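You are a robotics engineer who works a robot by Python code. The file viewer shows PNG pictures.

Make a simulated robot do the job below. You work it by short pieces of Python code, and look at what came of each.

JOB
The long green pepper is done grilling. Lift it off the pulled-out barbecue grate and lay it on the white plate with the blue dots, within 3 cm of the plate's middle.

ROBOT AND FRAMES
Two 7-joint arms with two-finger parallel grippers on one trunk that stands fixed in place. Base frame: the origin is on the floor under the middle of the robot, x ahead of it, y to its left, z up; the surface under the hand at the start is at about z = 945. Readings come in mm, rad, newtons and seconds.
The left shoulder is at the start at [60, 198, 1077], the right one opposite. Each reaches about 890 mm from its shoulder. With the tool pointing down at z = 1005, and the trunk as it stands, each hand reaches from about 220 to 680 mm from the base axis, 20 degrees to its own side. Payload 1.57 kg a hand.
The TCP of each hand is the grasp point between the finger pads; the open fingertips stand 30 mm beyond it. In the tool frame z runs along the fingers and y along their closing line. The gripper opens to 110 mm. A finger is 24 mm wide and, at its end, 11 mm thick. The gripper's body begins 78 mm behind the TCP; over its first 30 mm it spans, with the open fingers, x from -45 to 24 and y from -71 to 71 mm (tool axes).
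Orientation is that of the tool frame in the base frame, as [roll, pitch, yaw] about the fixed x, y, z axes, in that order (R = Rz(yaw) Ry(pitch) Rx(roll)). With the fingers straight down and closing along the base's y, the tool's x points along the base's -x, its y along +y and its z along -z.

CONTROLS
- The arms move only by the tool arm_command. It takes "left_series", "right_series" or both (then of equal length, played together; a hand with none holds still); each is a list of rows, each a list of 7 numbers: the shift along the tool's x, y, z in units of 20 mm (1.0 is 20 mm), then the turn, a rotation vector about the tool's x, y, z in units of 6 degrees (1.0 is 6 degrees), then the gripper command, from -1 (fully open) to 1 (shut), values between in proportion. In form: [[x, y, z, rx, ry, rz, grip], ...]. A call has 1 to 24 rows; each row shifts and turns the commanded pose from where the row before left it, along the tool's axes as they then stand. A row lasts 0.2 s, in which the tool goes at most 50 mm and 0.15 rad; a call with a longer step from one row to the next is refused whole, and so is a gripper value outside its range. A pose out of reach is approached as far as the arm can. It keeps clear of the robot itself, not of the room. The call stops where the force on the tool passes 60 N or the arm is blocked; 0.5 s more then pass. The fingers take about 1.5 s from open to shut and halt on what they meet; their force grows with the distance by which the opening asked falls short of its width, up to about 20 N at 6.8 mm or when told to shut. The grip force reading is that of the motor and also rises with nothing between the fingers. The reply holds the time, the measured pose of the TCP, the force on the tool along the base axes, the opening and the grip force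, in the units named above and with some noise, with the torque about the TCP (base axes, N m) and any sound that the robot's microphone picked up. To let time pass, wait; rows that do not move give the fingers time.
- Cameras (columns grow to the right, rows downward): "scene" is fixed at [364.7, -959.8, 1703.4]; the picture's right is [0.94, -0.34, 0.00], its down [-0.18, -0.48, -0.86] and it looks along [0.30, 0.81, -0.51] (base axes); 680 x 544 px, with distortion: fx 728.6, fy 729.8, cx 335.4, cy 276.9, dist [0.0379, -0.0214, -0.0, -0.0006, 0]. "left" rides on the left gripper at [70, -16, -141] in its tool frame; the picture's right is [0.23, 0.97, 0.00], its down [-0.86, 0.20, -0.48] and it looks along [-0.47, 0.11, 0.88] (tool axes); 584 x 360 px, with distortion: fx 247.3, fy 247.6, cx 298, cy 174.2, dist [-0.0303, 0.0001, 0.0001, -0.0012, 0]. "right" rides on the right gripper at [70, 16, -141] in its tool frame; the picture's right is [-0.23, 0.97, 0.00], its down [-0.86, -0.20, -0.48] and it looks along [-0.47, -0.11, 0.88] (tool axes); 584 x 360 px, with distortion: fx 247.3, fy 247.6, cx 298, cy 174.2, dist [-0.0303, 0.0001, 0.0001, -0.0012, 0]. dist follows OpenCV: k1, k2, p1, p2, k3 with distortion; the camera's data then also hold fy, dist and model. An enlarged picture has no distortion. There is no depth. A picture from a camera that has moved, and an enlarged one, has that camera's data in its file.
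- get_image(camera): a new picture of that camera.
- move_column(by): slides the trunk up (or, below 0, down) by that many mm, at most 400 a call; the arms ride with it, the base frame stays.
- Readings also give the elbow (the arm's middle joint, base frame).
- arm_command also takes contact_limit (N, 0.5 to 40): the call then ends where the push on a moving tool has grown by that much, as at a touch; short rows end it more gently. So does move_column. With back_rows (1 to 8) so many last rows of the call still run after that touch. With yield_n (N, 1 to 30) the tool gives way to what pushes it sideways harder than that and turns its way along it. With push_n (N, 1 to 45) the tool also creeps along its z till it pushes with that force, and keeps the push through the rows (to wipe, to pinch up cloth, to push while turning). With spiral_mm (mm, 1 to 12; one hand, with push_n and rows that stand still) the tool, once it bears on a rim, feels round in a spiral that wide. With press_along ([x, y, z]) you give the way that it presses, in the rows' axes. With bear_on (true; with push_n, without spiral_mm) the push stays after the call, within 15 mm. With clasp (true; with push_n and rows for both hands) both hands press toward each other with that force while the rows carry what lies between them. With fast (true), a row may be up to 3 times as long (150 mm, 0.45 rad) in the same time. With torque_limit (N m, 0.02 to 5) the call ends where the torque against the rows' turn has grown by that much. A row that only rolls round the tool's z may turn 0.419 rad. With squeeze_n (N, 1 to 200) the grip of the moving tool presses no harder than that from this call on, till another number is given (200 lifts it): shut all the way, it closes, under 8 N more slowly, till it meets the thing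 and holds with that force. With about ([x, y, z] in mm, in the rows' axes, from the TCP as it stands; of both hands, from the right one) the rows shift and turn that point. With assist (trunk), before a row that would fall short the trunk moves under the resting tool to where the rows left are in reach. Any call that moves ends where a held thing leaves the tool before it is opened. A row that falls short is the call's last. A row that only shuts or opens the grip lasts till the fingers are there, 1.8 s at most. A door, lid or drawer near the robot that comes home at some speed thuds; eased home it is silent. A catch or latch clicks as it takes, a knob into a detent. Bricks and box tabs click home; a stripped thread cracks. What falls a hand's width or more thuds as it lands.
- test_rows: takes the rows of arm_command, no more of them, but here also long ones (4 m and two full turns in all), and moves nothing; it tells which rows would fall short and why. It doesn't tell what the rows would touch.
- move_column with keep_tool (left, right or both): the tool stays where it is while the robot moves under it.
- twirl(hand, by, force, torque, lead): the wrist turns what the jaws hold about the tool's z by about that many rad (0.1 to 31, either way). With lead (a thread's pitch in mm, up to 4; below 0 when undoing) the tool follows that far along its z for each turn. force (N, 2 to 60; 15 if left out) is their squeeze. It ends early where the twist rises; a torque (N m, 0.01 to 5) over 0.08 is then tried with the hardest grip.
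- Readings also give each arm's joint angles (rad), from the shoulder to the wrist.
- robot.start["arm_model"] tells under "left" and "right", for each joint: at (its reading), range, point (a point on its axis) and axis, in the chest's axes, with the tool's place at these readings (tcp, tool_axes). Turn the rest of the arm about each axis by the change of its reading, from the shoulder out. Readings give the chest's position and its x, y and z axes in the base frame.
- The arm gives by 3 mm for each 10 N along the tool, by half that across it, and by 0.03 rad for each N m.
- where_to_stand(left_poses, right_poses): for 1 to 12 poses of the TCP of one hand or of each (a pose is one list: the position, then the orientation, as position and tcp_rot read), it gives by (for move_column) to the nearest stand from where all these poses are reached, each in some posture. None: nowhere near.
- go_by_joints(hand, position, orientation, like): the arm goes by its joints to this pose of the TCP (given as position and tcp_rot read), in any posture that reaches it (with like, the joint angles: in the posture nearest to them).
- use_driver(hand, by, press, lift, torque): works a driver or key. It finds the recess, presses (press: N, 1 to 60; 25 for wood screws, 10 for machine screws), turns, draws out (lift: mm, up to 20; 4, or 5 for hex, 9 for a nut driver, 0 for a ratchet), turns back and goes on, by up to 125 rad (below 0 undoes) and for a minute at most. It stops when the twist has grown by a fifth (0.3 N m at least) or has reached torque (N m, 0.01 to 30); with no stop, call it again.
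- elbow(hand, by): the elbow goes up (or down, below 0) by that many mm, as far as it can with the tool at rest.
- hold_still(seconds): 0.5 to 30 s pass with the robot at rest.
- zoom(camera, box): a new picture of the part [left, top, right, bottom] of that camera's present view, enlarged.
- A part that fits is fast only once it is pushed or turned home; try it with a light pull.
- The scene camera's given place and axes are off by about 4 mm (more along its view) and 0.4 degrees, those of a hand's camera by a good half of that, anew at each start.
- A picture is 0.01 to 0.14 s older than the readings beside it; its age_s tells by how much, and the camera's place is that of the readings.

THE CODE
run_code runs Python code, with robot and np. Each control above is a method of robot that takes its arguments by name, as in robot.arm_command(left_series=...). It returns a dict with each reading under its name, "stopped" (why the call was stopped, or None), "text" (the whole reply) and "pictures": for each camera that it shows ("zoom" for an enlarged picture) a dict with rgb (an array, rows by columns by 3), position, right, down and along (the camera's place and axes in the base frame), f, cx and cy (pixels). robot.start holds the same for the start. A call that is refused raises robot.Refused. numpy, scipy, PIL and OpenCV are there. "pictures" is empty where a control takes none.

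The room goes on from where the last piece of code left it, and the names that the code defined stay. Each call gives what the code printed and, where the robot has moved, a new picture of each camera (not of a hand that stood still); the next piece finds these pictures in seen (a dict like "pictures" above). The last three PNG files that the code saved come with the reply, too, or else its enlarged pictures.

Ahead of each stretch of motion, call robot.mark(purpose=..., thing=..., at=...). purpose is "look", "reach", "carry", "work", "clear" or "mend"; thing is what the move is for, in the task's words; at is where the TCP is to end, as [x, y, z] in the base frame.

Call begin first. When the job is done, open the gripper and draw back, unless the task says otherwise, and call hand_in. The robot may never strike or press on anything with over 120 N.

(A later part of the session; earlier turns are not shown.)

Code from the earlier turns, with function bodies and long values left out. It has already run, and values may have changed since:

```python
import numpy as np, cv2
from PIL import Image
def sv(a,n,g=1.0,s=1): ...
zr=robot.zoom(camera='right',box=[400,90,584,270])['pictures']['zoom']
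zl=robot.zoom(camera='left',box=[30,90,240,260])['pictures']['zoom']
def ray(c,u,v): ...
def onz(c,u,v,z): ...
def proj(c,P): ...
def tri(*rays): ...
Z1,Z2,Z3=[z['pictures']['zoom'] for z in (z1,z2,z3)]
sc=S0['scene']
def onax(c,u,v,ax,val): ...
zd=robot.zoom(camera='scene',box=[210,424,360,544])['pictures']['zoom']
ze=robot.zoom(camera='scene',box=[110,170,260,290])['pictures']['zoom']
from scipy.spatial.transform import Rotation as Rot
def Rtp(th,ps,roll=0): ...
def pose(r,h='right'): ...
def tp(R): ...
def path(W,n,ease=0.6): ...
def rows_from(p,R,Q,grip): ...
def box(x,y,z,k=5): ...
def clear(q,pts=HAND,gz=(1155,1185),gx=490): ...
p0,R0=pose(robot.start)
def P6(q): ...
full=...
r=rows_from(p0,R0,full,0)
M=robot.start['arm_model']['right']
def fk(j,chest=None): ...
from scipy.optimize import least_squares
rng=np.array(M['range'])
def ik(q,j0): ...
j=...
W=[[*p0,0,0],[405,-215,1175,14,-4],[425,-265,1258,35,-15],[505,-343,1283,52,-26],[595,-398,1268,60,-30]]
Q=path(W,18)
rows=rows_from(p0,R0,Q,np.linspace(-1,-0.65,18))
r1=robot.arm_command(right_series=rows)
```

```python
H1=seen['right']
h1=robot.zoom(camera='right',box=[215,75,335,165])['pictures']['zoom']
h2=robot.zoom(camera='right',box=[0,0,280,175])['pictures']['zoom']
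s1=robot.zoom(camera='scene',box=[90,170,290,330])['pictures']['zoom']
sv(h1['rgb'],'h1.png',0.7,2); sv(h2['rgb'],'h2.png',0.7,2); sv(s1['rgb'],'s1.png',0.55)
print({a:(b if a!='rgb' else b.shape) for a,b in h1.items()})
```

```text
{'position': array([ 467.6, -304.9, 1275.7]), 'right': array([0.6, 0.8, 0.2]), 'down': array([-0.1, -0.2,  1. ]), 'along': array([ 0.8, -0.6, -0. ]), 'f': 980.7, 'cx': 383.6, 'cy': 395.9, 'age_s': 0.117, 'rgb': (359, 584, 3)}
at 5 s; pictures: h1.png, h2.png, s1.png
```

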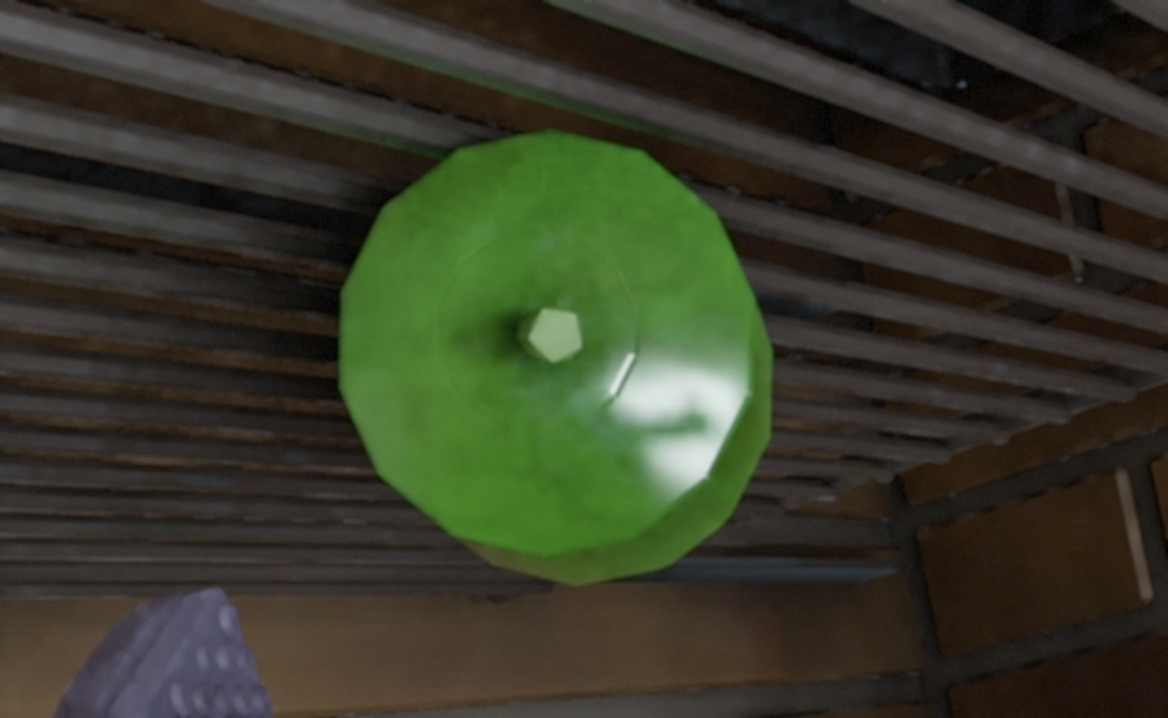

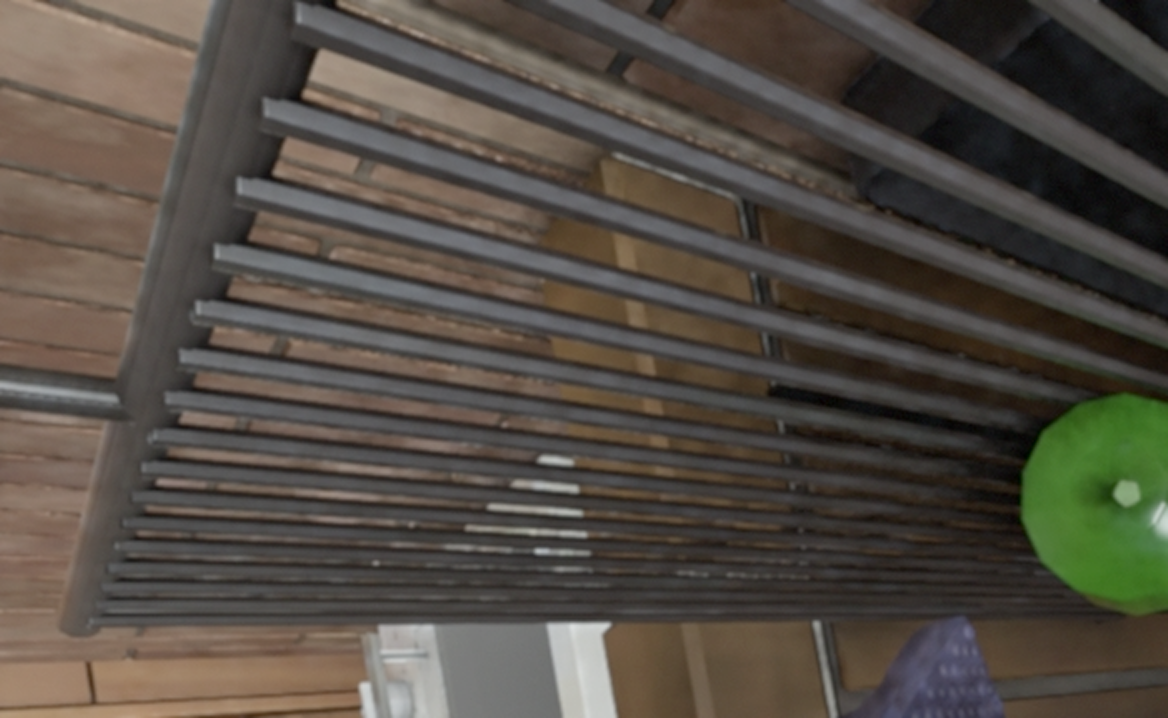

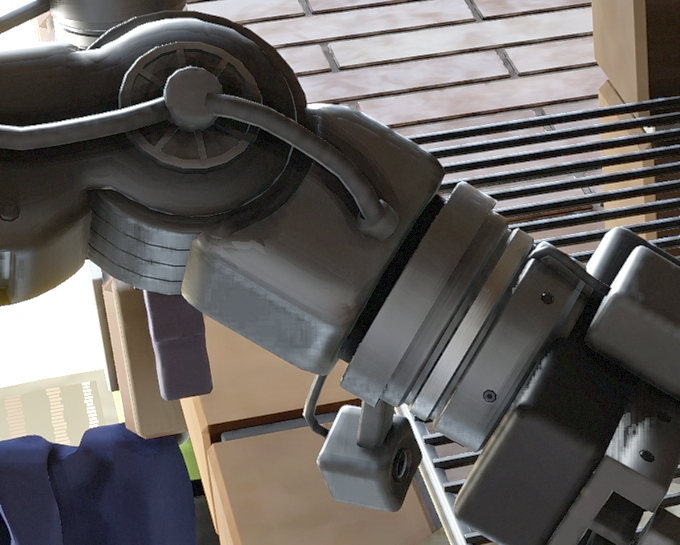

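```python
print('stem tip',tri(ray(h1,555/2,335/2),ray(Z1,84,202)))
print('thick ring centre',tri(ray(h1,546/2,343/2),ray(Z1,172,245)))
print('handle root',tri(ray(h2,124/2,403/2),ray(zd,462,520)))
print('bar ends',[onz(h2,u/2,v/2,1177) for u,v in [(296,8),(264,102),(238,181),(215,248),(195,303),(181,351),(166,393),(151,433)]])
print('bar ends sc',[onz(zd,u,v,1177) for u,v in [(274,30),(296,82),(320,136),(343,192),(368,251),(394,313),(420,377),(449,443),(479,513)]])
for z in (1170,1177,1185):
    print(z,'front bar',onz(h2,255/2,0,z-6),onz(h2,78/2,628/2,z-6),onz(zd,250,0,z-6),onz(zd,470,540,z-6))
X,_=tri(ray(h1,546/2,343/2),ray(Z1,172,245))
print('dia',np.linalg.norm(X-h1['position'])*(415/2)/h1['f'], np.dot(X-Z1['position'],Z1['along'])*192/Z1['f'])
for z in (1185,1190,1195,1200): 
    T=onz(Z1,613,333,z); print('tip',T,proj(h1,T)*2, 'ring3',onz(Z1,478,305,z+4),proj(h1,onz(Z1,478,305,z+4))*2)
```

```text
stem tip (array([ 629. , -435.6, 1218.2]), [3.2, 3.2])
thick ring centre (array([ 647.5, -452.7, 1211.5]), [3.1, 3.1])
handle root (array([ 494.8, -542.7, 1179.4]), [1.3, 1.3])
bar ends [array([ 498.4, -431.3, 1177. ]), array([ 498.4, -449.5, 1177. ]), array([ 498.4, -467.9, 1177. ]), array([ 498.4, -486.6, 1177. ]), array([ 498.3, -504.6, 1177. ]), array([ 498.5, -522.7, 1177. ]), array([ 498.5, -540.9, 1177. ]), array([ 498.3, -560.8, 1177. ])]
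bar ends sc [array([ 500.2, -393.9, 1177. ]), array([ 500.3, -412.2, 1177. ]), array([ 500.5, -430.5, 1177. ]), array([ 500.3, -448.6, 1177. ]), array([ 500.4, -466.9, 1177. ]), array([ 500.3, -485.4, 1177. ]), array([ 500.1, -503.6, 1177. ]), array([ 500.3, -521.7, 1177. ]), array([ 500.4, -540.1, 1177. ])]
1170 front bar [ 499.  -449.2 1164. ] [ 500.9 -771.6 1164. ] [ 501.1 -367.9 1164. ] [ 499.9 -535.3 1164. ]
1177 front bar [ 497.1 -440.2 1171. ] [ 498.8 -742.3 1171. ] [ 499.3 -375.6 1171. ] [ 498.2 -540.8 1171. ]
1185 front bar [ 494.8 -429.9 1179. ] [ 496.4 -708.9 1179. ] [ 497.3 -384.4 1179. ] [ 496.2 -547.1 1179. ]
dia 51.109810067459655 51.696180485756464
tip [ 763.1 -496.4 1185. ] [[788.4 350.3]] ring3 [ 731.6 -477.6 1189. ] [[773.9 319.3]]
tip [ 759.2 -500.9 1190. ] [[762.  382.9]] ring3 [ 728.  -482.3 1194. ] [[744.3 356.2]]
tip [ 755.4 -505.3 1195. ] [[735.4 415.6]] ring3 [ 724.5 -486.9 1199. ] [[714.7 393.2]]
tip [ 751.6 -509.8 1200. ] [[708.8 448.5]] ring3 [ 720.9 -491.6 1204. ] [[685.  430.3]]
at 5 s; pictures: none, as the robot has not moved
```

```python
p1,R1=pose(r1)
s2=robot.zoom(camera='scene',box=[300,290,450,410])['pictures']['zoom']
h3=robot.zoom(camera='right',box=[190,70,420,210])['pictures']['zoom']
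def overlay(c,pts,name,g=0.5,s=2,col=(255,0,0)):
    a=(255*(c['rgb']/255.)**g).astype(np.uint8); a=cv2.resize(a,None,fx=s,fy=s,interpolation=cv2.INTER_CUBIC)
    uv=(proj(c,pts)+0.5)*s-0.5
    for u,v in uv:
        if abs(u)<1e4 and abs(v)<1e4: cv2.circle(a,(int(round(u)),int(round(v))),3,col,-1)
    Image.fromarray(a).save(name); return uv
w=91/2
F=np.array([[x,s*y,30] for s in (-1,1) for y in (w,w+11) for x in (-12,12)])
print(overlay(s2,F@R1.T+p1,'s2.png')); print(overlay(h3,F@R1.T+p1,'h3.png'))
```

```text
[[762.4 792.8]
 [645.7 933. ]
 [750.8 857.3]
 [632.9 998.2]
 [847.2 318.4]
 [740.7 452.3]
 [856.4 267.4]
 [750.9 400.4]]
[[289.8 544.4]
 [237.4 406.7]
 [223.7 558.2]
 [167.7 422.2]
 [869.2 423.4]
 [850.9 269.9]
 [943.5 407.8]
 [929.8 252.3]]
at 5 s; pictures: s2.png, h3.png
```

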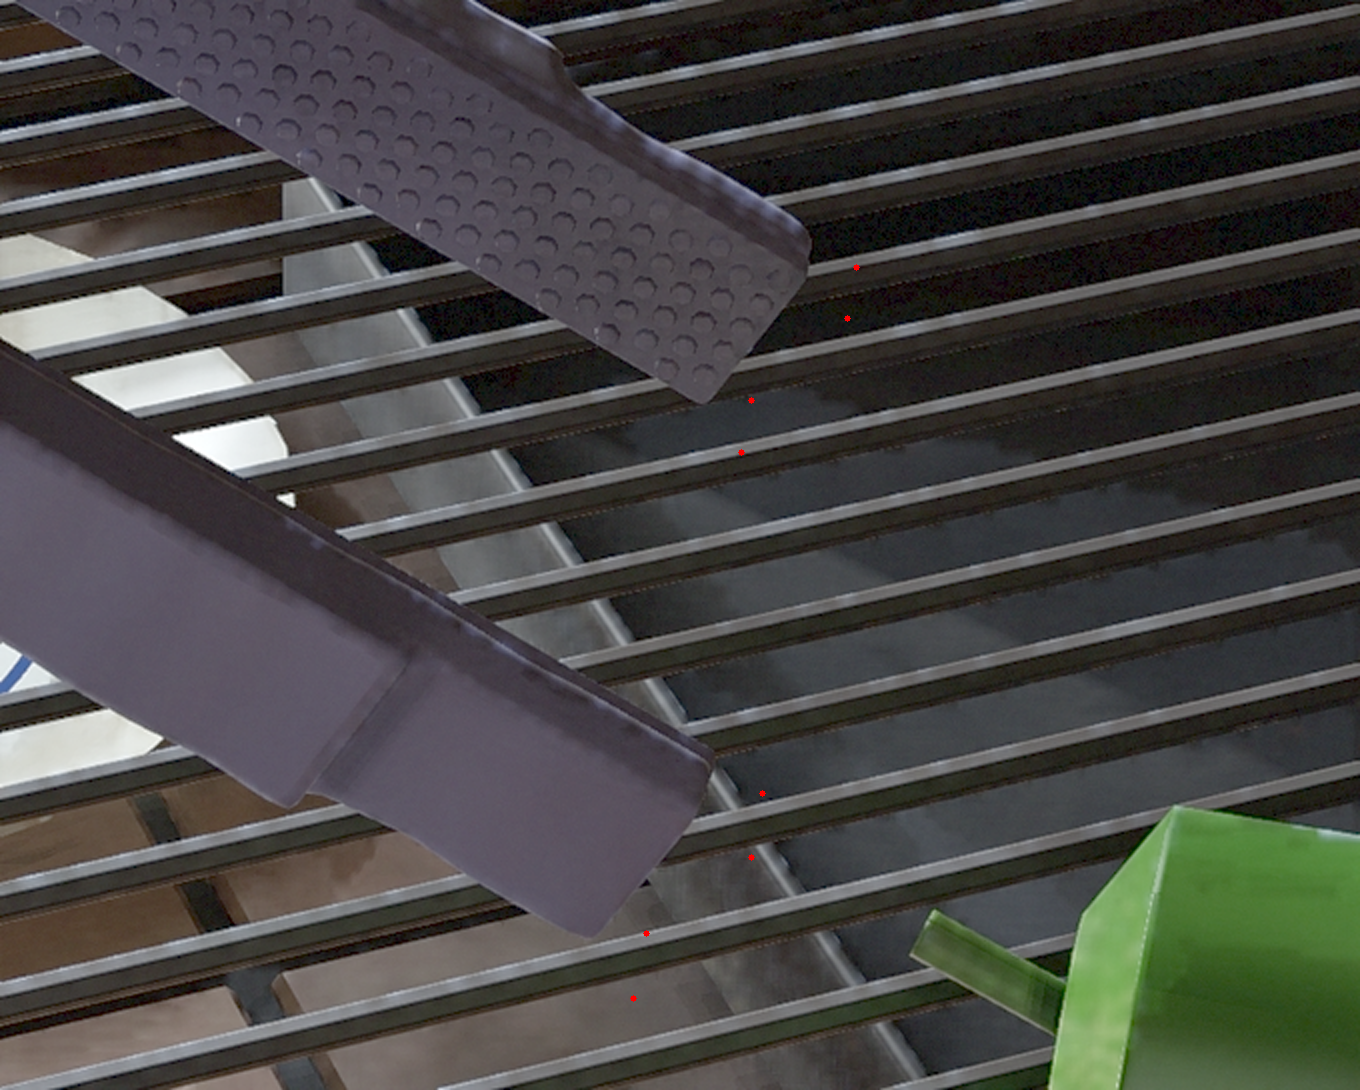

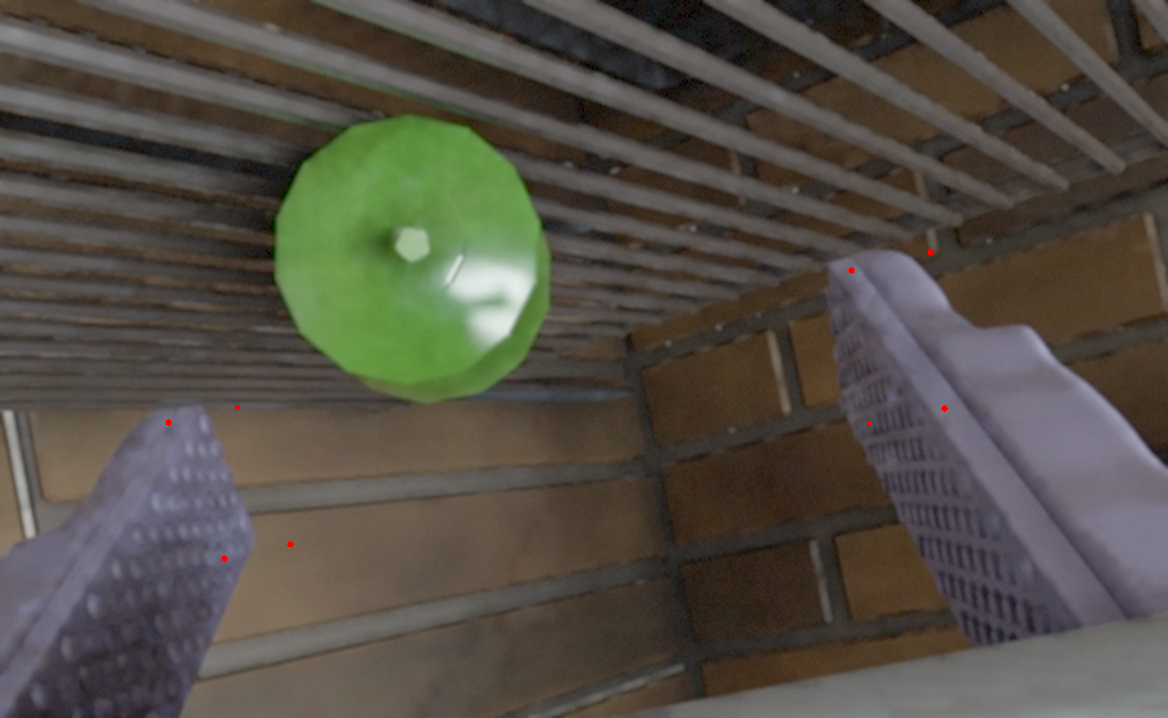

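```python
def corr(c,a,b):
    c=dict(c); c['position']=np.array(c['position'])+a*np.array(c['right'])+b*np.array(c['down']); return c
cs=lambda c:corr(c,4.4,5.6); ch=lambda c:corr(c,4.2,0.5)
A,e=tri(ray(ch(h1),555/2,335/2),ray(cs(Z1),84,202)); print('stem tip',A,e)
B,e=tri(ray(ch(h1),546/2,343/2),ray(cs(Z1),172,245)); print('thick ring',B,e)
print('handle root',tri(ray(ch(h2),124/2,403/2),ray(cs(zd),462,520)))
for z in (1172,1177):
  print('bar ends',[onz(ch(h2),u/2,v/2,z) for u,v in [(296,8),(238,181),(166,393)]])
  print('bar ends sc',[onz(cs(zd),u,v,z) for u,v in [(320,136),(368,251),(479,513)]])
for z in (1185,1190,1195,1200,1205): 
    T=onz(cs(Z1),613,333,z); r2=onz(cs(Z1),292,266,z+4); r3=onz(cs(Z1),478,305,z)
    print(z,'tip',T,proj(ch(h1),T)*2,'ring2',r2,proj(ch(h1),r2)*2,'ring3',r3,proj(ch(h1),r3)*2)
sv(Z1['rgb'],'z1.png',0.5,2)
print('plate',tri(ray(cs(Z2),335,256),ray(ch(zr),333,205)))
```

```text
stem tip [ 634.5 -437.8 1215.2] [0.1, 0.1]
thick ring [ 653.  -455.  1208.5] [0.3, 0.3]
handle root (array([ 497.8, -548.6, 1176.9]), [0.9, 0.9])
bar ends [array([ 502.8, -436.2, 1172. ]), array([ 502.8, -475.1, 1172. ]), array([ 502.9, -552.8, 1172. ])]
bar ends sc [array([ 503.7, -434.5, 1172. ]), array([ 503.6, -471. , 1172. ]), array([ 503.6, -544.1, 1172. ])]
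bar ends [array([ 501.2, -429.8, 1177. ]), array([ 501.3, -466.9, 1177. ]), array([ 501.3, -540.8, 1177. ])]
bar ends sc [array([ 502.4, -439.5, 1177. ]), array([ 502.3, -475.6, 1177. ]), array([ 502.3, -548.1, 1177. ])]
1185 tip [ 762.5 -504.9 1185. ] [[726.9 361.8]] ring2 [ 691.4 -454.6 1189. ] [[706.2 230.9]] ring3 [ 734.2 -482.5 1185. ] [[728.9 304.1]]
1190 tip [ 758.7 -509.4 1190. ] [[700.7 394. ]] ring2 [ 688.2 -459.6 1194. ] [[671.6 275.1]] ring3 [ 730.6 -487.2 1190. ] [[699.7 340.4]]
1195 tip [ 754.8 -513.8 1195. ] [[674.4 426.3]] ring2 [ 685.  -464.6 1199. ] [[637.  319.2]] ring3 [ 727.  -491.9 1195. ] [[670.5 376.8]]
1200 tip [ 751.  -518.3 1200. ] [[647.9 458.8]] ring2 [ 681.9 -469.6 1204. ] [[602.5 363.3]] ring3 [ 723.5 -496.6 1200. ] [[641.3 413.2]]
1205 tip [ 747.2 -522.8 1205. ] [[621.4 491.4]] ring2 [ 678.7 -474.6 1209. ] [[568.1 407.2]] ring3 [ 719.9 -501.3 1205. ] [[612.  449.8]]
plate (array([615.3,  49.8, 928.1]), [0.0, 0.0])
at 5 s; pictures: z1.png
```

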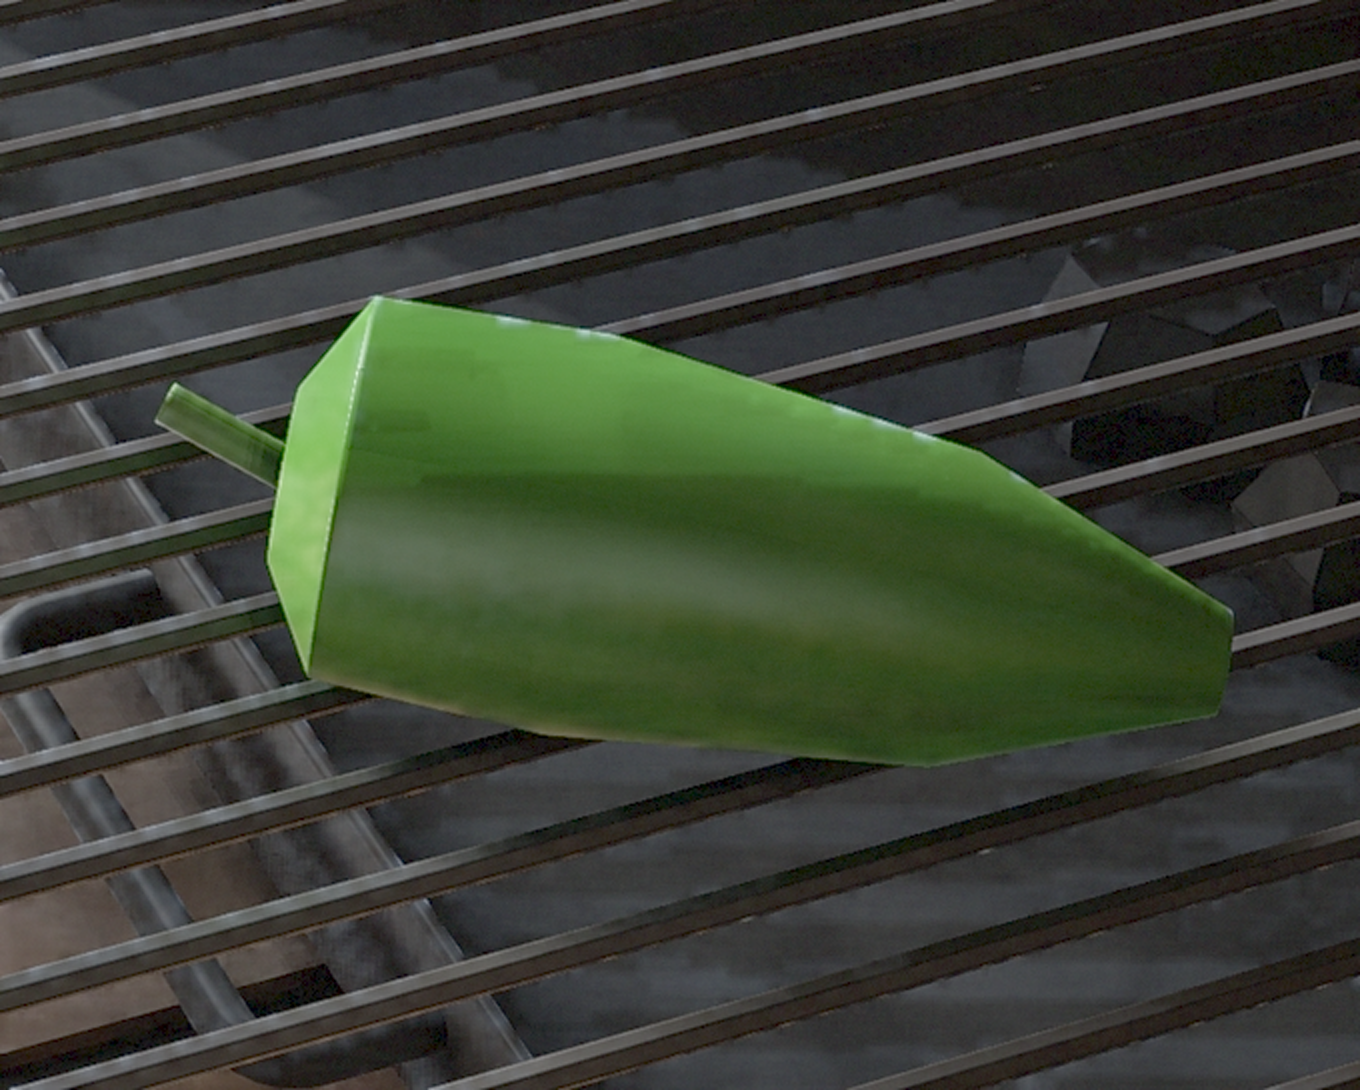

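```python
pts=np.array([[x,y,1176] for y in (-100,-22,40) for x in (500,470,440,410,380)],float)
overlay(cs(ze),pts,'o1.png',0.6,1); overlay(cs(s1),pts,'o2.png',0.6,1)
print('grip', onz(cs(zd),145,542,1185))
```

```text
grip [ 438.9 -539.1 1185. ]
at 5 s; pictures: o1.png, o2.png
```

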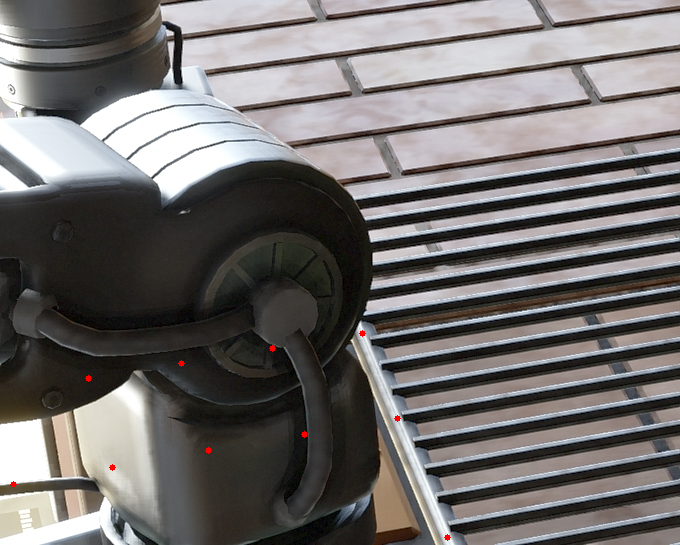

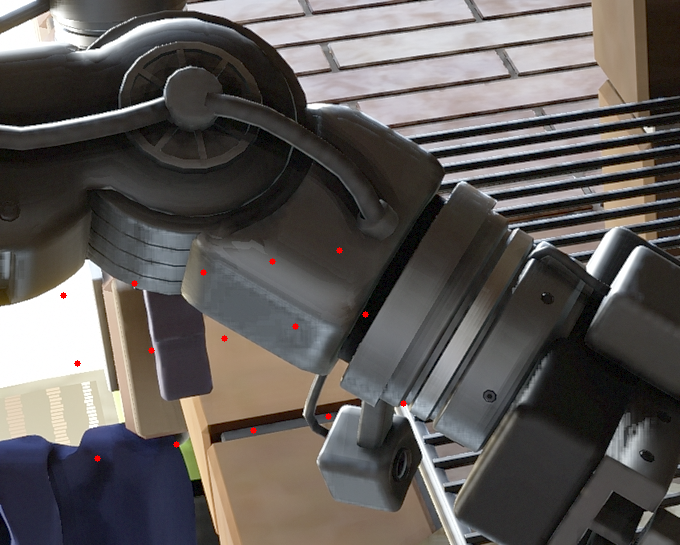

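```python
G=np.array([684.9,-475.7,1208.,60,-33])
W=[[*p1,*tp(R1)],[630.5,-440.3,1243,60,-33],G]
Q=path(W,9)
rows=rows_from(p1,R1,Q,-0.65)
robot.mark(purpose='reach',thing='long green pepper',at=G[:3].tolist())
r2=robot.arm_command(right_series=rows)
print(r2['text'])
s3=robot.zoom(camera='scene',box=[340,320,560,496])['pictures']['zoom']
sv(s3['rgb'],'s3.png',0.5,1.5)
```

```text
max step mm 19.4 rad 0.018
time_s: 7.6
left_position: [431.9, 199.3, 1088.6]
left_tcp_rot: [3.141, 0.002, 3.141]
left_ft_force: [0.8, -0.8, 1.4]
left_wrist_torque: [-0.02, 0.02, 0.01]
left_grip_width: 109.9
left_grasp_force: 0.1
left_joint angles: [-0.199, 0.061, 0.03, 1.822, -0.351, 1.356, 0.319]
left_elbow: [113.7, 294.5, 1369.3]
right_position: [683.3, -476.3, 1208.2]
right_tcp_rot: [3.137, 1.044, 2.555]
right_ft_force: [-0.2, -1.1, 0.9]
right_wrist_torque: [0.01, 0.06, -0.01]
right_grip_width: 91.0
right_grasp_force: 0.0
right_joint angles: [0.201, 0.283, 0.068, 1.381, -1.157, 0.604, 0.953]
right_elbow: [176.9, -318.7, 1338.3]
right joints allow a turn about the tool's z of: [2.094, -4.014]
trunk travel left (down, up): [-525.0, 65.0]
chest position: [-3.1, -0.5, 1077.4]
chest axes: [[1.0, 0.0, 0.0033], [0.0, 1.0, 0.0002], [-0.0033, -0.0002, 1.0]]
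at 8 s; pictures: scene, right, s3.png
```

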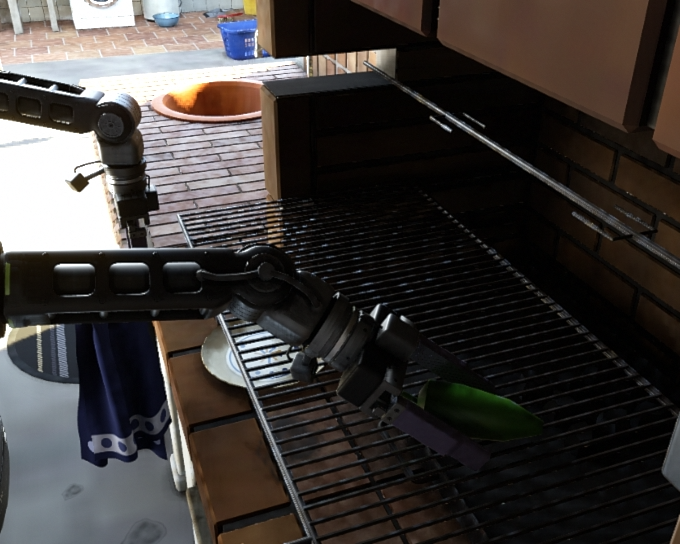

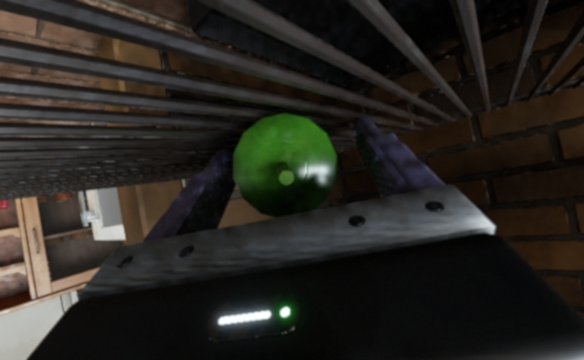

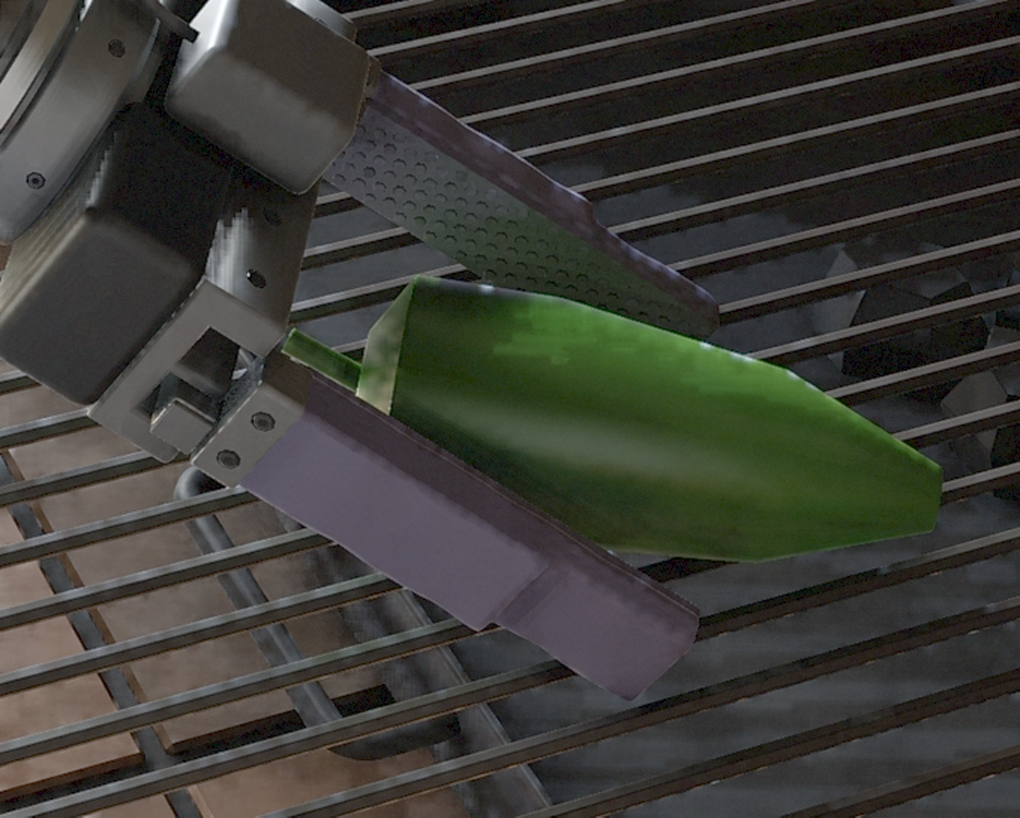

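```python
p2,R2=pose(r2)
c=ch(seen['right']); print(proj(c,[A,B]), proj(c,p2))
robot.mark(purpose='reach',thing='long green pepper',at=p2.tolist())
r3=robot.arm_command(right_series=[[0,0,0,0,0,0,1]],squeeze_n=14)
print(r3['text'])
s4=robot.zoom(camera='scene',box=[340,320,560,496])['pictures']['zoom']
sv(s4['rgb'],'s4.png',0.5,1.5)
```

```text
[[286.8 173.7]
 [283.9 163. ]] [[291.7 166.4]]
time_s: 9.4
left_position: [432.2, 199.0, 1088.6]
left_tcp_rot: [3.141, 0.002, 3.141]
left_ft_force: [-0.2, 0.4, 0.0]
left_mean force: [0.01, -0.12, 0.02]
left_wrist_torque: [0.02, -0.01, -0.02]
left_grip_width: 109.9
left_grasp_force: 0.1
left_joint angles: [-0.199, 0.061, 0.03, 1.822, -0.351, 1.356, 0.321]
left_elbow: [110.6, 292.0, 1368.2]
right_position: [683.3, -476.7, 1208.4]
right_tcp_rot: [-3.138, 1.045, 2.568]
right_ft_force: [1.9, -0.9, 2.4]
right_mean force: [-0.03, 0.29, 0.9]
right_wrist_torque: [0.0, 0.13, 0.02]
right_grip_width: 51.3
right_grasp_force: 12.3
right_joint angles: [0.201, 0.283, 0.068, 1.379, -1.155, 0.602, 0.944]
right_elbow: [176.9, -318.7, 1338.3]
right joints allow a turn about the tool's z of: [2.094, -4.014]
trunk travel left (down, up): [-525.0, 65.0]
chest position: [-3.0, -0.5, 1077.4]
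chest axes: [[1.0, -0.0002, 0.0031], [0.0002, 1.0, 0.0002], [-0.0031, -0.0002, 1.0]]
at 9 s; pictures: scene, right, s4.png
```

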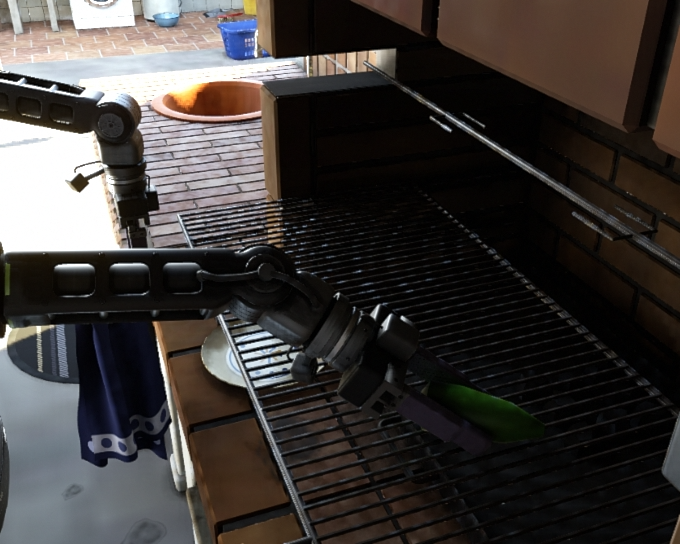

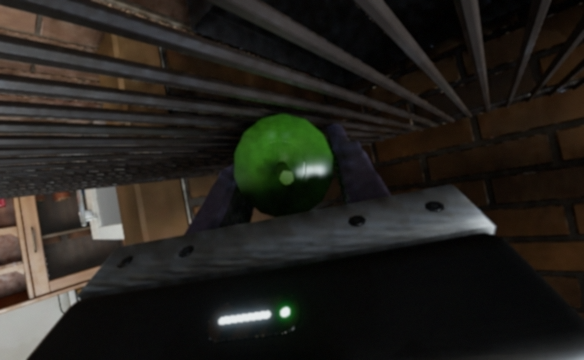

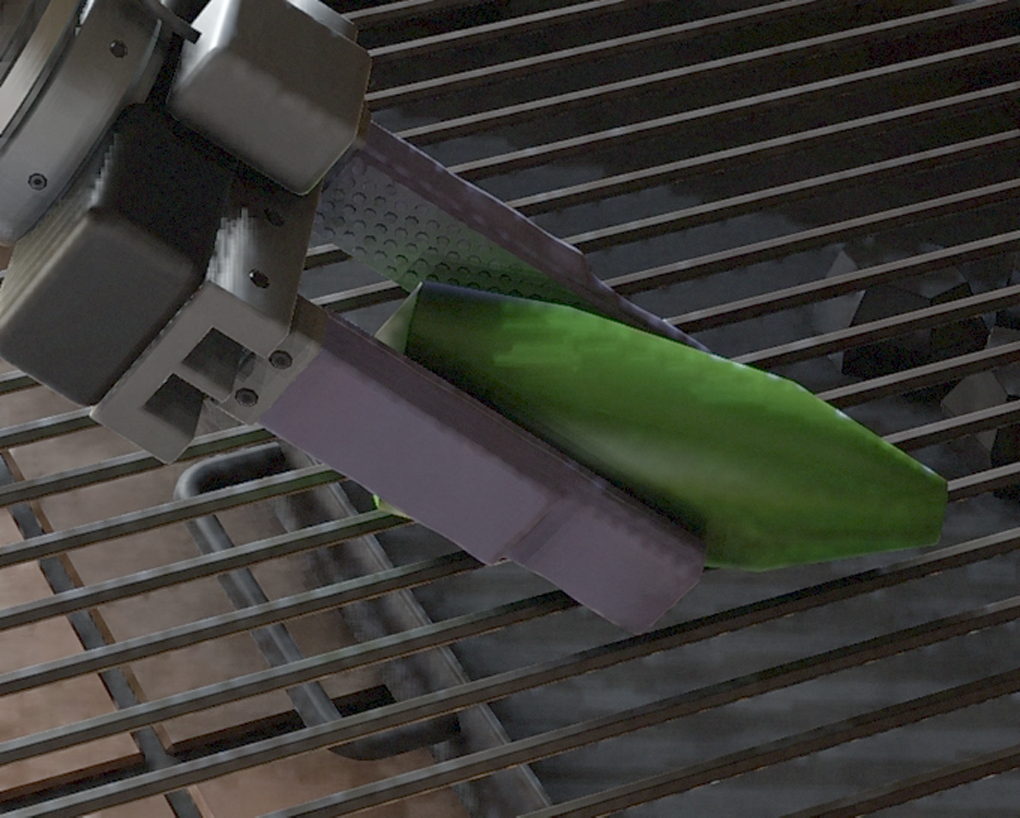

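```python
rimS=[(106,255),(111,218),(135,185),(113,285),(146,326),(200,355),(330,370),(440,345),(520,297),(547,258),(552,215),(530,172),(460,125),(385,108)]
rimR=[(420,76),(385,75),(330,86),(270,112),(465,87),(495,108),(512,140),(514,175),(495,225),(445,285),(398,315)]
rimL=[(240,93),(200,98),(160,121),(135,152),(126,190),(132,232),(290,96),(340,109),(445,185),(468,215)]
def resid(v):
    out=[]
    for c,pp in ((cs(Z2),rimS),(ch(zr),rimR),(zl,rimL)):
        for u,w_ in pp:
            P=onz(c,u,w_,v[2]); out.append(np.hypot(*(P[:2]-v[:2]))-v[3])
    return out
s=least_squares(resid,[605,25,960,112]); print(s.x,np.array(s.fun))
for z in (945,948,952): print(z,onz(cs(Z2),335,256,z))
ringS=[(203,262),(462,245),(335,178),(345,333),(240,205),(430,200),(420,310),(245,312)]
for z in (945,950):
    P=np.array([onz(cs(Z2),u,v,z) for u,v in ringS]); s2_=least_squares(lambda v:np.hypot(*(P[:,:2]-v[:2]).T)-v[2],[605,25,60]); print('ring S',z,s2_.x)
    P=np.array([onz(ch(zr),u,v,z) for u,v in [(285,155),(320,141),(355,137),(390,147),(412,170),(415,200),(400,232),(355,272)]]); s2_=least_squares(lambda v:np.hypot(*(P[:,:2]-v[:2]).T)-v[2],[605,25,60]); print('ring R',z,s2_.x)
```

```text
[606.8  22.8 966.  111.4] [-0.8 -0.2 -1.6 -0.2  0.7  1.1 -0.6 -1.9 -0.5  0.1  0.4 -0.   0.8  0.7
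  0.1  0.7  1.   1.6  0.1 -0.1 -0.7 -0.9 -1.4  1.5  1.3  0.5  1.2 -0.3
 -0.7 -1.  -0.3  0.6  1.  -1.5 -0.4]
945 [609.9  27.6 945. ]
948 [608.9  23.7 948. ]
952 [607.6  18.4 952. ]
ring S 945 [610.4  31.2  65.5]
ring R 945 [613.7  25.3  68.4]
ring S 950 [608.8  24.6  65.1]
ring R 950 [609.2  21.7  67.2]
at 9 s; pictures: none, as the robot has not moved
```

```python
p3,R3=pose(r3)
# pepper points in tool frame
hd=np.array([np.cos(np.radians(-33)),np.sin(np.radians(-33)),0]); lf=np.array([-hd[1],hd[0],0]); up=np.array([0,0,1.])
PP=[]
for s_,z_,r_ in [(-63,7,3),(-36,0,26),(-3,-1,28),(47,-5,21),(80,-8,8)]:
    for a in np.linspace(0,2*np.pi,12,endpoint=False): PP.append(hd*s_+up*z_+r_*(np.cos(a)*lf+np.sin(a)*up))
PP=np.array(PP)@Rtp(60,-33)
HANDC=np.vstack([box((-12,12),(-45,45),(-78,30),7),box((-45,24),(-60,60),(-108,-78)),box((-60,30),(-55,55),(-150,-108)),box((-42,42),(-40,40),(-284,-150),7),box((50,92),(-2,34),(-168,-135))])
WA=[[*p3,*tp(R3)],[674,-469,1240,60,-32],[625,-418,1260,60,-20],[540,-320,1262,60,6],[462,-240,1252,60,32]]
QA=path(WA,17,0.5)
WB=[WA[-1],[418,-192,1226,60,46],[403,-165,1160,60,51],[414,-135,1085,60,50],[465,-85,1032,60,43],[535,-24,1012,60,33],[597,17.4,997,60,28]]
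QB=path(WB,20,0.5)
for q in np.vstack([QA,QB]): print(q,np.array(clear(q,HANDC,(1159,1178),491)),np.array(clear(q,PP,(1159,1178),491)))
rowsA=rows_from(p3,R3,QA,1); rowsB=rows_from(QA[-1][:3],Rtp(*QA[-1][3:]),QB,1)
print(robot.test_rows(right_series=rowsA)['text'])
print(robot.test_rows(right_series=rows_from(p3,R3,np.vstack([QA[2::4],QA[-1:],QB[1::2],[[597,17.4,978,60,28]]]),1))['text'])
```

```text
[ 680.9 -475.  1221.9   59.9  -32.9] [  18.5 1196.5 1400.5] [  14.9 1192.9 1248.9]
[ 676.5 -471.2 1235.8   60.   -32.3] [  32.4 1210.4 1414.2] [  28.8 1206.8 1262.8]
[ 669.2 -464.5 1244.6   60.   -31.2] [  41.2 1219.2 1423. ] [  37.6 1215.6 1271.6]
[ 656.4 -451.6 1252.1   60.   -28.3] [  48.7 1226.7 1430.5] [  45.1 1223.1 1279.1]
[ 639.5 -433.7 1257.8   60.   -23.9] [  54.4 1232.4 1436.2] [  50.8 1228.8 1284.8]
[ 622.2 -414.9 1260.1   60.   -19.2] [  56.7 1234.7 1438.5] [  53.1 1231.1 1287.1]
[ 605.4 -395.9 1260.8   60.   -14.5] [  57.4 1235.4 1439.2] [  53.8 1231.8 1287.8]
[ 588.1 -375.5 1261.4   60.    -9.3] [  58.  1236.  1439.8] [  54.4 1232.4 1288.4]
[ 570.6 -354.9 1261.8   60.    -3.8] [  58.4 1236.4 1440.1] [  54.8 1232.8 1288.8]
[ 553.3 -334.8 1262.    60.     1.7] [  58.6 1236.6 1440.3] [  55. 1233. 1289.]
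[ 536.4 -316.1 1262.    60.     7.2] [  58.6 1236.6 1440.3] [  55. 1233. 1289.]
[ 520.3 -298.9 1261.1   60.    12.4] [  57.7 1235.7 1439.5] [  54.1 1232.1 1288.1]
[ 505.3 -283.3 1259.5   60.    17.3] [  56.1 1234.1 1437.9] [  52.5 1230.5 1286.5]
[ 491.8 -269.5 1257.5   60.    21.8] [  54.1 1232.1 1435.9] [  50.6 1228.5 1284.5]
[ 480.  -257.6 1255.5   60.    25.8] [  52.1 1230.1 1433.8] [  50.4 1226.5 1282.5]
[ 470.  -247.8 1253.6   60.    29.2] [  50.2 1228.2 1431.9] [  49.6 1224.6 1280.6]
[ 462. -240. 1252.   60.   32.] [  48.6 1226.6 1430.4] [  48. 1223. 1279.]
[ 451.  -228.9 1249.6   60.    35.5] [  46.2 1224.2 1428. ] [  45.6 1220.6 1276.6]
[ 438.7 -216.4 1244.5   60.    39.4] [  42.  1219.1 1422.9] [  43.6 1215.5 1271.5]
[ 426.8 -203.3 1236.3   60.    43.2] [  38.  1210.9 1414.7] [  41.9 1207.3 1263.3]
[ 417.5 -191.3 1225.2   60.    46.2] [  34.8 1199.8 1403.6] [  35.7 1196.2 1252.2]
[ 410.3 -181.2 1206.7   60.    48.6] [  32.7 1181.3 1385. ] [  28.  1177.7 1233.7]
[ 404.6 -172.1 1180.1   60.    50.5] [  31.3 1154.7 1358.5] [  29.3 1151.1 1207.1]
[ 403.1 -162.1 1152.6   60.    51. ] [  34.6 1127.2 1331. ] [  33.8 1123.6 1179.6]
[ 405.8 -151.9 1123.7   60.    50.8] [  50.  1098.3 1302. ] [  48.1 1094.7 1150.7]
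[ 411.2 -140.6 1095.5   60.    50.3] [  62.5 1070.1 1273.8] [  65.4 1066.5 1122.5]
[ 419.9 -126.5 1072.2   60.    49.3] [  55.7 1046.8 1250.5] [  80.5 1043.2 1099.2]
[ 437.6 -109.2 1051.2   60.    46.9] [  50.2 1025.8 1229.6] [  94.2 1022.2 1078.2]
[ 458.7  -90.8 1035.4   60.    43.9] [  43.7 1010.  1213.8] [ 102.6 1006.4 1062.4]
[ 478.5  -72.4 1026.5   60.    41. ] [  36.  1001.1 1204.8] [ 106.6  997.5 1053.5]
[ 499.1  -53.7 1020.5   60.    37.8] [  31.4  995.1 1198.9] [ 111.5  991.5 1047.5]
[ 519.5  -36.3 1015.8   60.    34.8] [  26.   990.4 1194.2] [ 116.2  986.8 1042.8]
[ 538.5  -21.4 1011.1   60.    32.6] [  22.1  985.7 1189.5] [ 120.9  982.1 1038.1]
[ 556.    -8.8 1006.7   60.    31. ] [  25.4  981.3 1185. ] [ 125.3  977.7 1033.7]
[ 571.7    1.8 1002.8   60.    29.7] [  29.2  977.4 1181.2] [ 129.2  973.8 1029.8]
[585.5  10.5 999.6  60.   28.7] [  30.1  974.2 1178. ] [ 132.4  970.6 1026.6]
[597.   17.4 997.   60.   28. ] [  28.4  971.6 1175.4] [ 135.  968. 1024.]
max step mm 27.0 rad 0.097
max step mm 32.4 rad 0.068
every row is in reach
max step mm 105.4 rad 0.377
every row is in reach
at 9 s; pictures: scene
```

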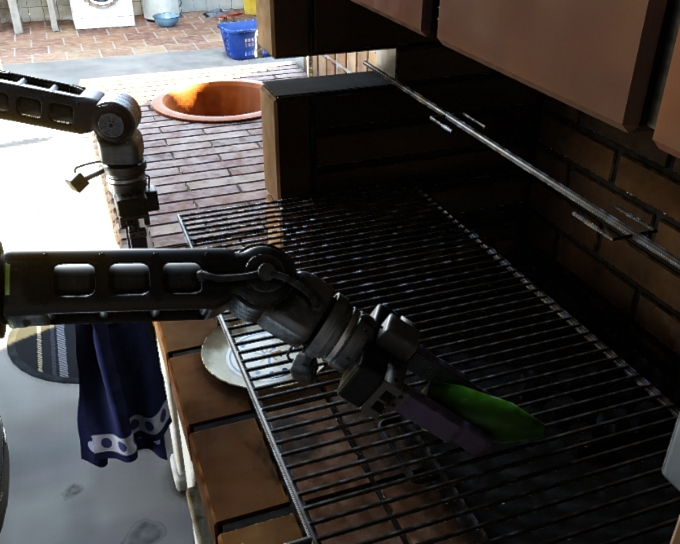

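```python
robot.mark(purpose='carry',thing='long green pepper',at=QA[-1][:3].tolist())
r4=robot.arm_command(right_series=rowsA)
print(r4['text'])
```

```text
time_s: 13.2
left_position: [432.1, 199.2, 1088.6]
left_tcp_rot: [3.141, 0.002, 3.141]
left_ft_force: [-0.7, 0.1, 0.5]
left_wrist_torque: [-0.02, 0.0, -0.02]
left_grip_width: 109.9
left_grasp_force: 0.1
left_joint angles: [-0.199, 0.063, 0.028, 1.819, -0.351, 1.356, 0.319]
left_elbow: [110.6, 292.0, 1368.2]
right_position: [465.3, -240.6, 1252.1]
right_tcp_rot: [-3.141, 1.051, -2.584]
right_ft_force: [-0.1, 0.8, -1.4]
right_wrist_torque: [0.0, -0.01, 0.01]
right_grip_width: 50.9
right_grasp_force: 12.2
right_joint angles: [-0.386, -0.496, -0.365, 2.019, 0.154, 0.744, -0.803]
right_elbow: [-43.7, -347.0, 1329.3]
right joints allow a turn about the tool's z of: [4.363, -3.142]
trunk travel left (down, up): [-525.0, 65.0]
chest position: [-3.6, -0.6, 1077.4]
chest axes: [[1.0, 0.0, 0.0037], [0.0, 1.0, 0.0003], [-0.0037, -0.0003, 1.0]]
at 13 s; pictures: scene, right
```

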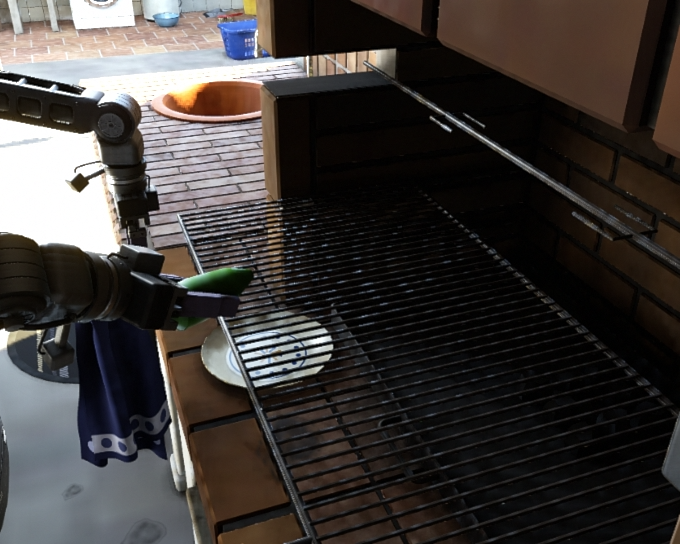

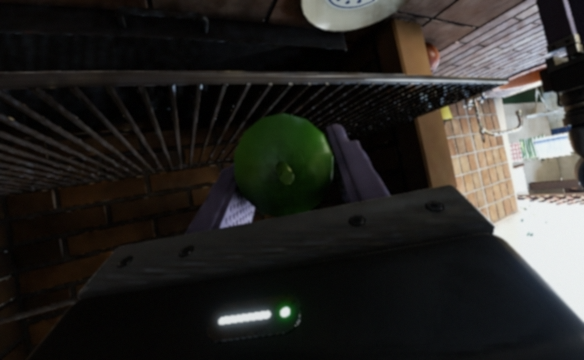

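```python
p4,R4=pose(r4)
WB=[[*p4,*tp(R4)],[418,-192,1228,60,46],[401,-165,1160,60,51],[412,-135,1085,60,50],[465,-85,1032,60,43],[535,-24,1011,60,33],[597,17.4,995,60,28]]
QB=path(WB,21,0.55)
rowsB=rows_from(p4,R4,QB,1)
t=robot.test_rows(right_series=rowsB)['text']; print(t)
if 'every row' in t:
    robot.mark(purpose='carry',thing='long green pepper',at=QB[-1][:3].tolist())
    r5=robot.arm_command(right_series=rowsB)
    print(r5['text'])
    s5=robot.zoom(camera='scene',box=[170,280,370,440])['pictures']['zoom']
    sv(s5['rgb'],'s5.png',0.7,1.5)
```

```text
max step mm 32.5 rad 0.063
every row is in reach
time_s: 19.4
left_position: [430.9, 198.4, 1088.0]
left_tcp_rot: [3.141, 0.002, 3.141]
left_ft_force: [-0.2, 0.5, 0.4]
left_wrist_torque: [-0.01, 0.01, 0.02]
left_grip_width: 109.9
left_grasp_force: 0.1
left_joint angles: [-0.199, 0.061, 0.03, 1.822, -0.351, 1.356, 0.321]
left_elbow: [109.9, 291.3, 1370.8]
right_position: [595.5, 16.9, 995.0]
right_tcp_rot: [3.141, 1.043, -2.657]
right_ft_force: [0.4, 0.1, -1.0]
right_wrist_torque: [0.0, 0.02, 0.02]
right_grip_width: 50.9
right_grasp_force: 12.1
right_joint angles: [-1.164, 0.707, -0.955, 2.135, -0.621, -0.49, 0.67]
right_elbow: [173.8, -100.4, 1351.1]
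right joints allow a turn about the tool's z of: [5.585, -2.793]
trunk travel left (down, up): [-525.0, 65.0]
chest position: [-3.0, 0.2, 1077.6]
chest axes: [[1.0, 0.0, 0.0032], [0.0, 1.0, -0.0005], [-0.0032, 0.0005, 1.0]]
at 19 s; pictures: scene, right, s5.png
```

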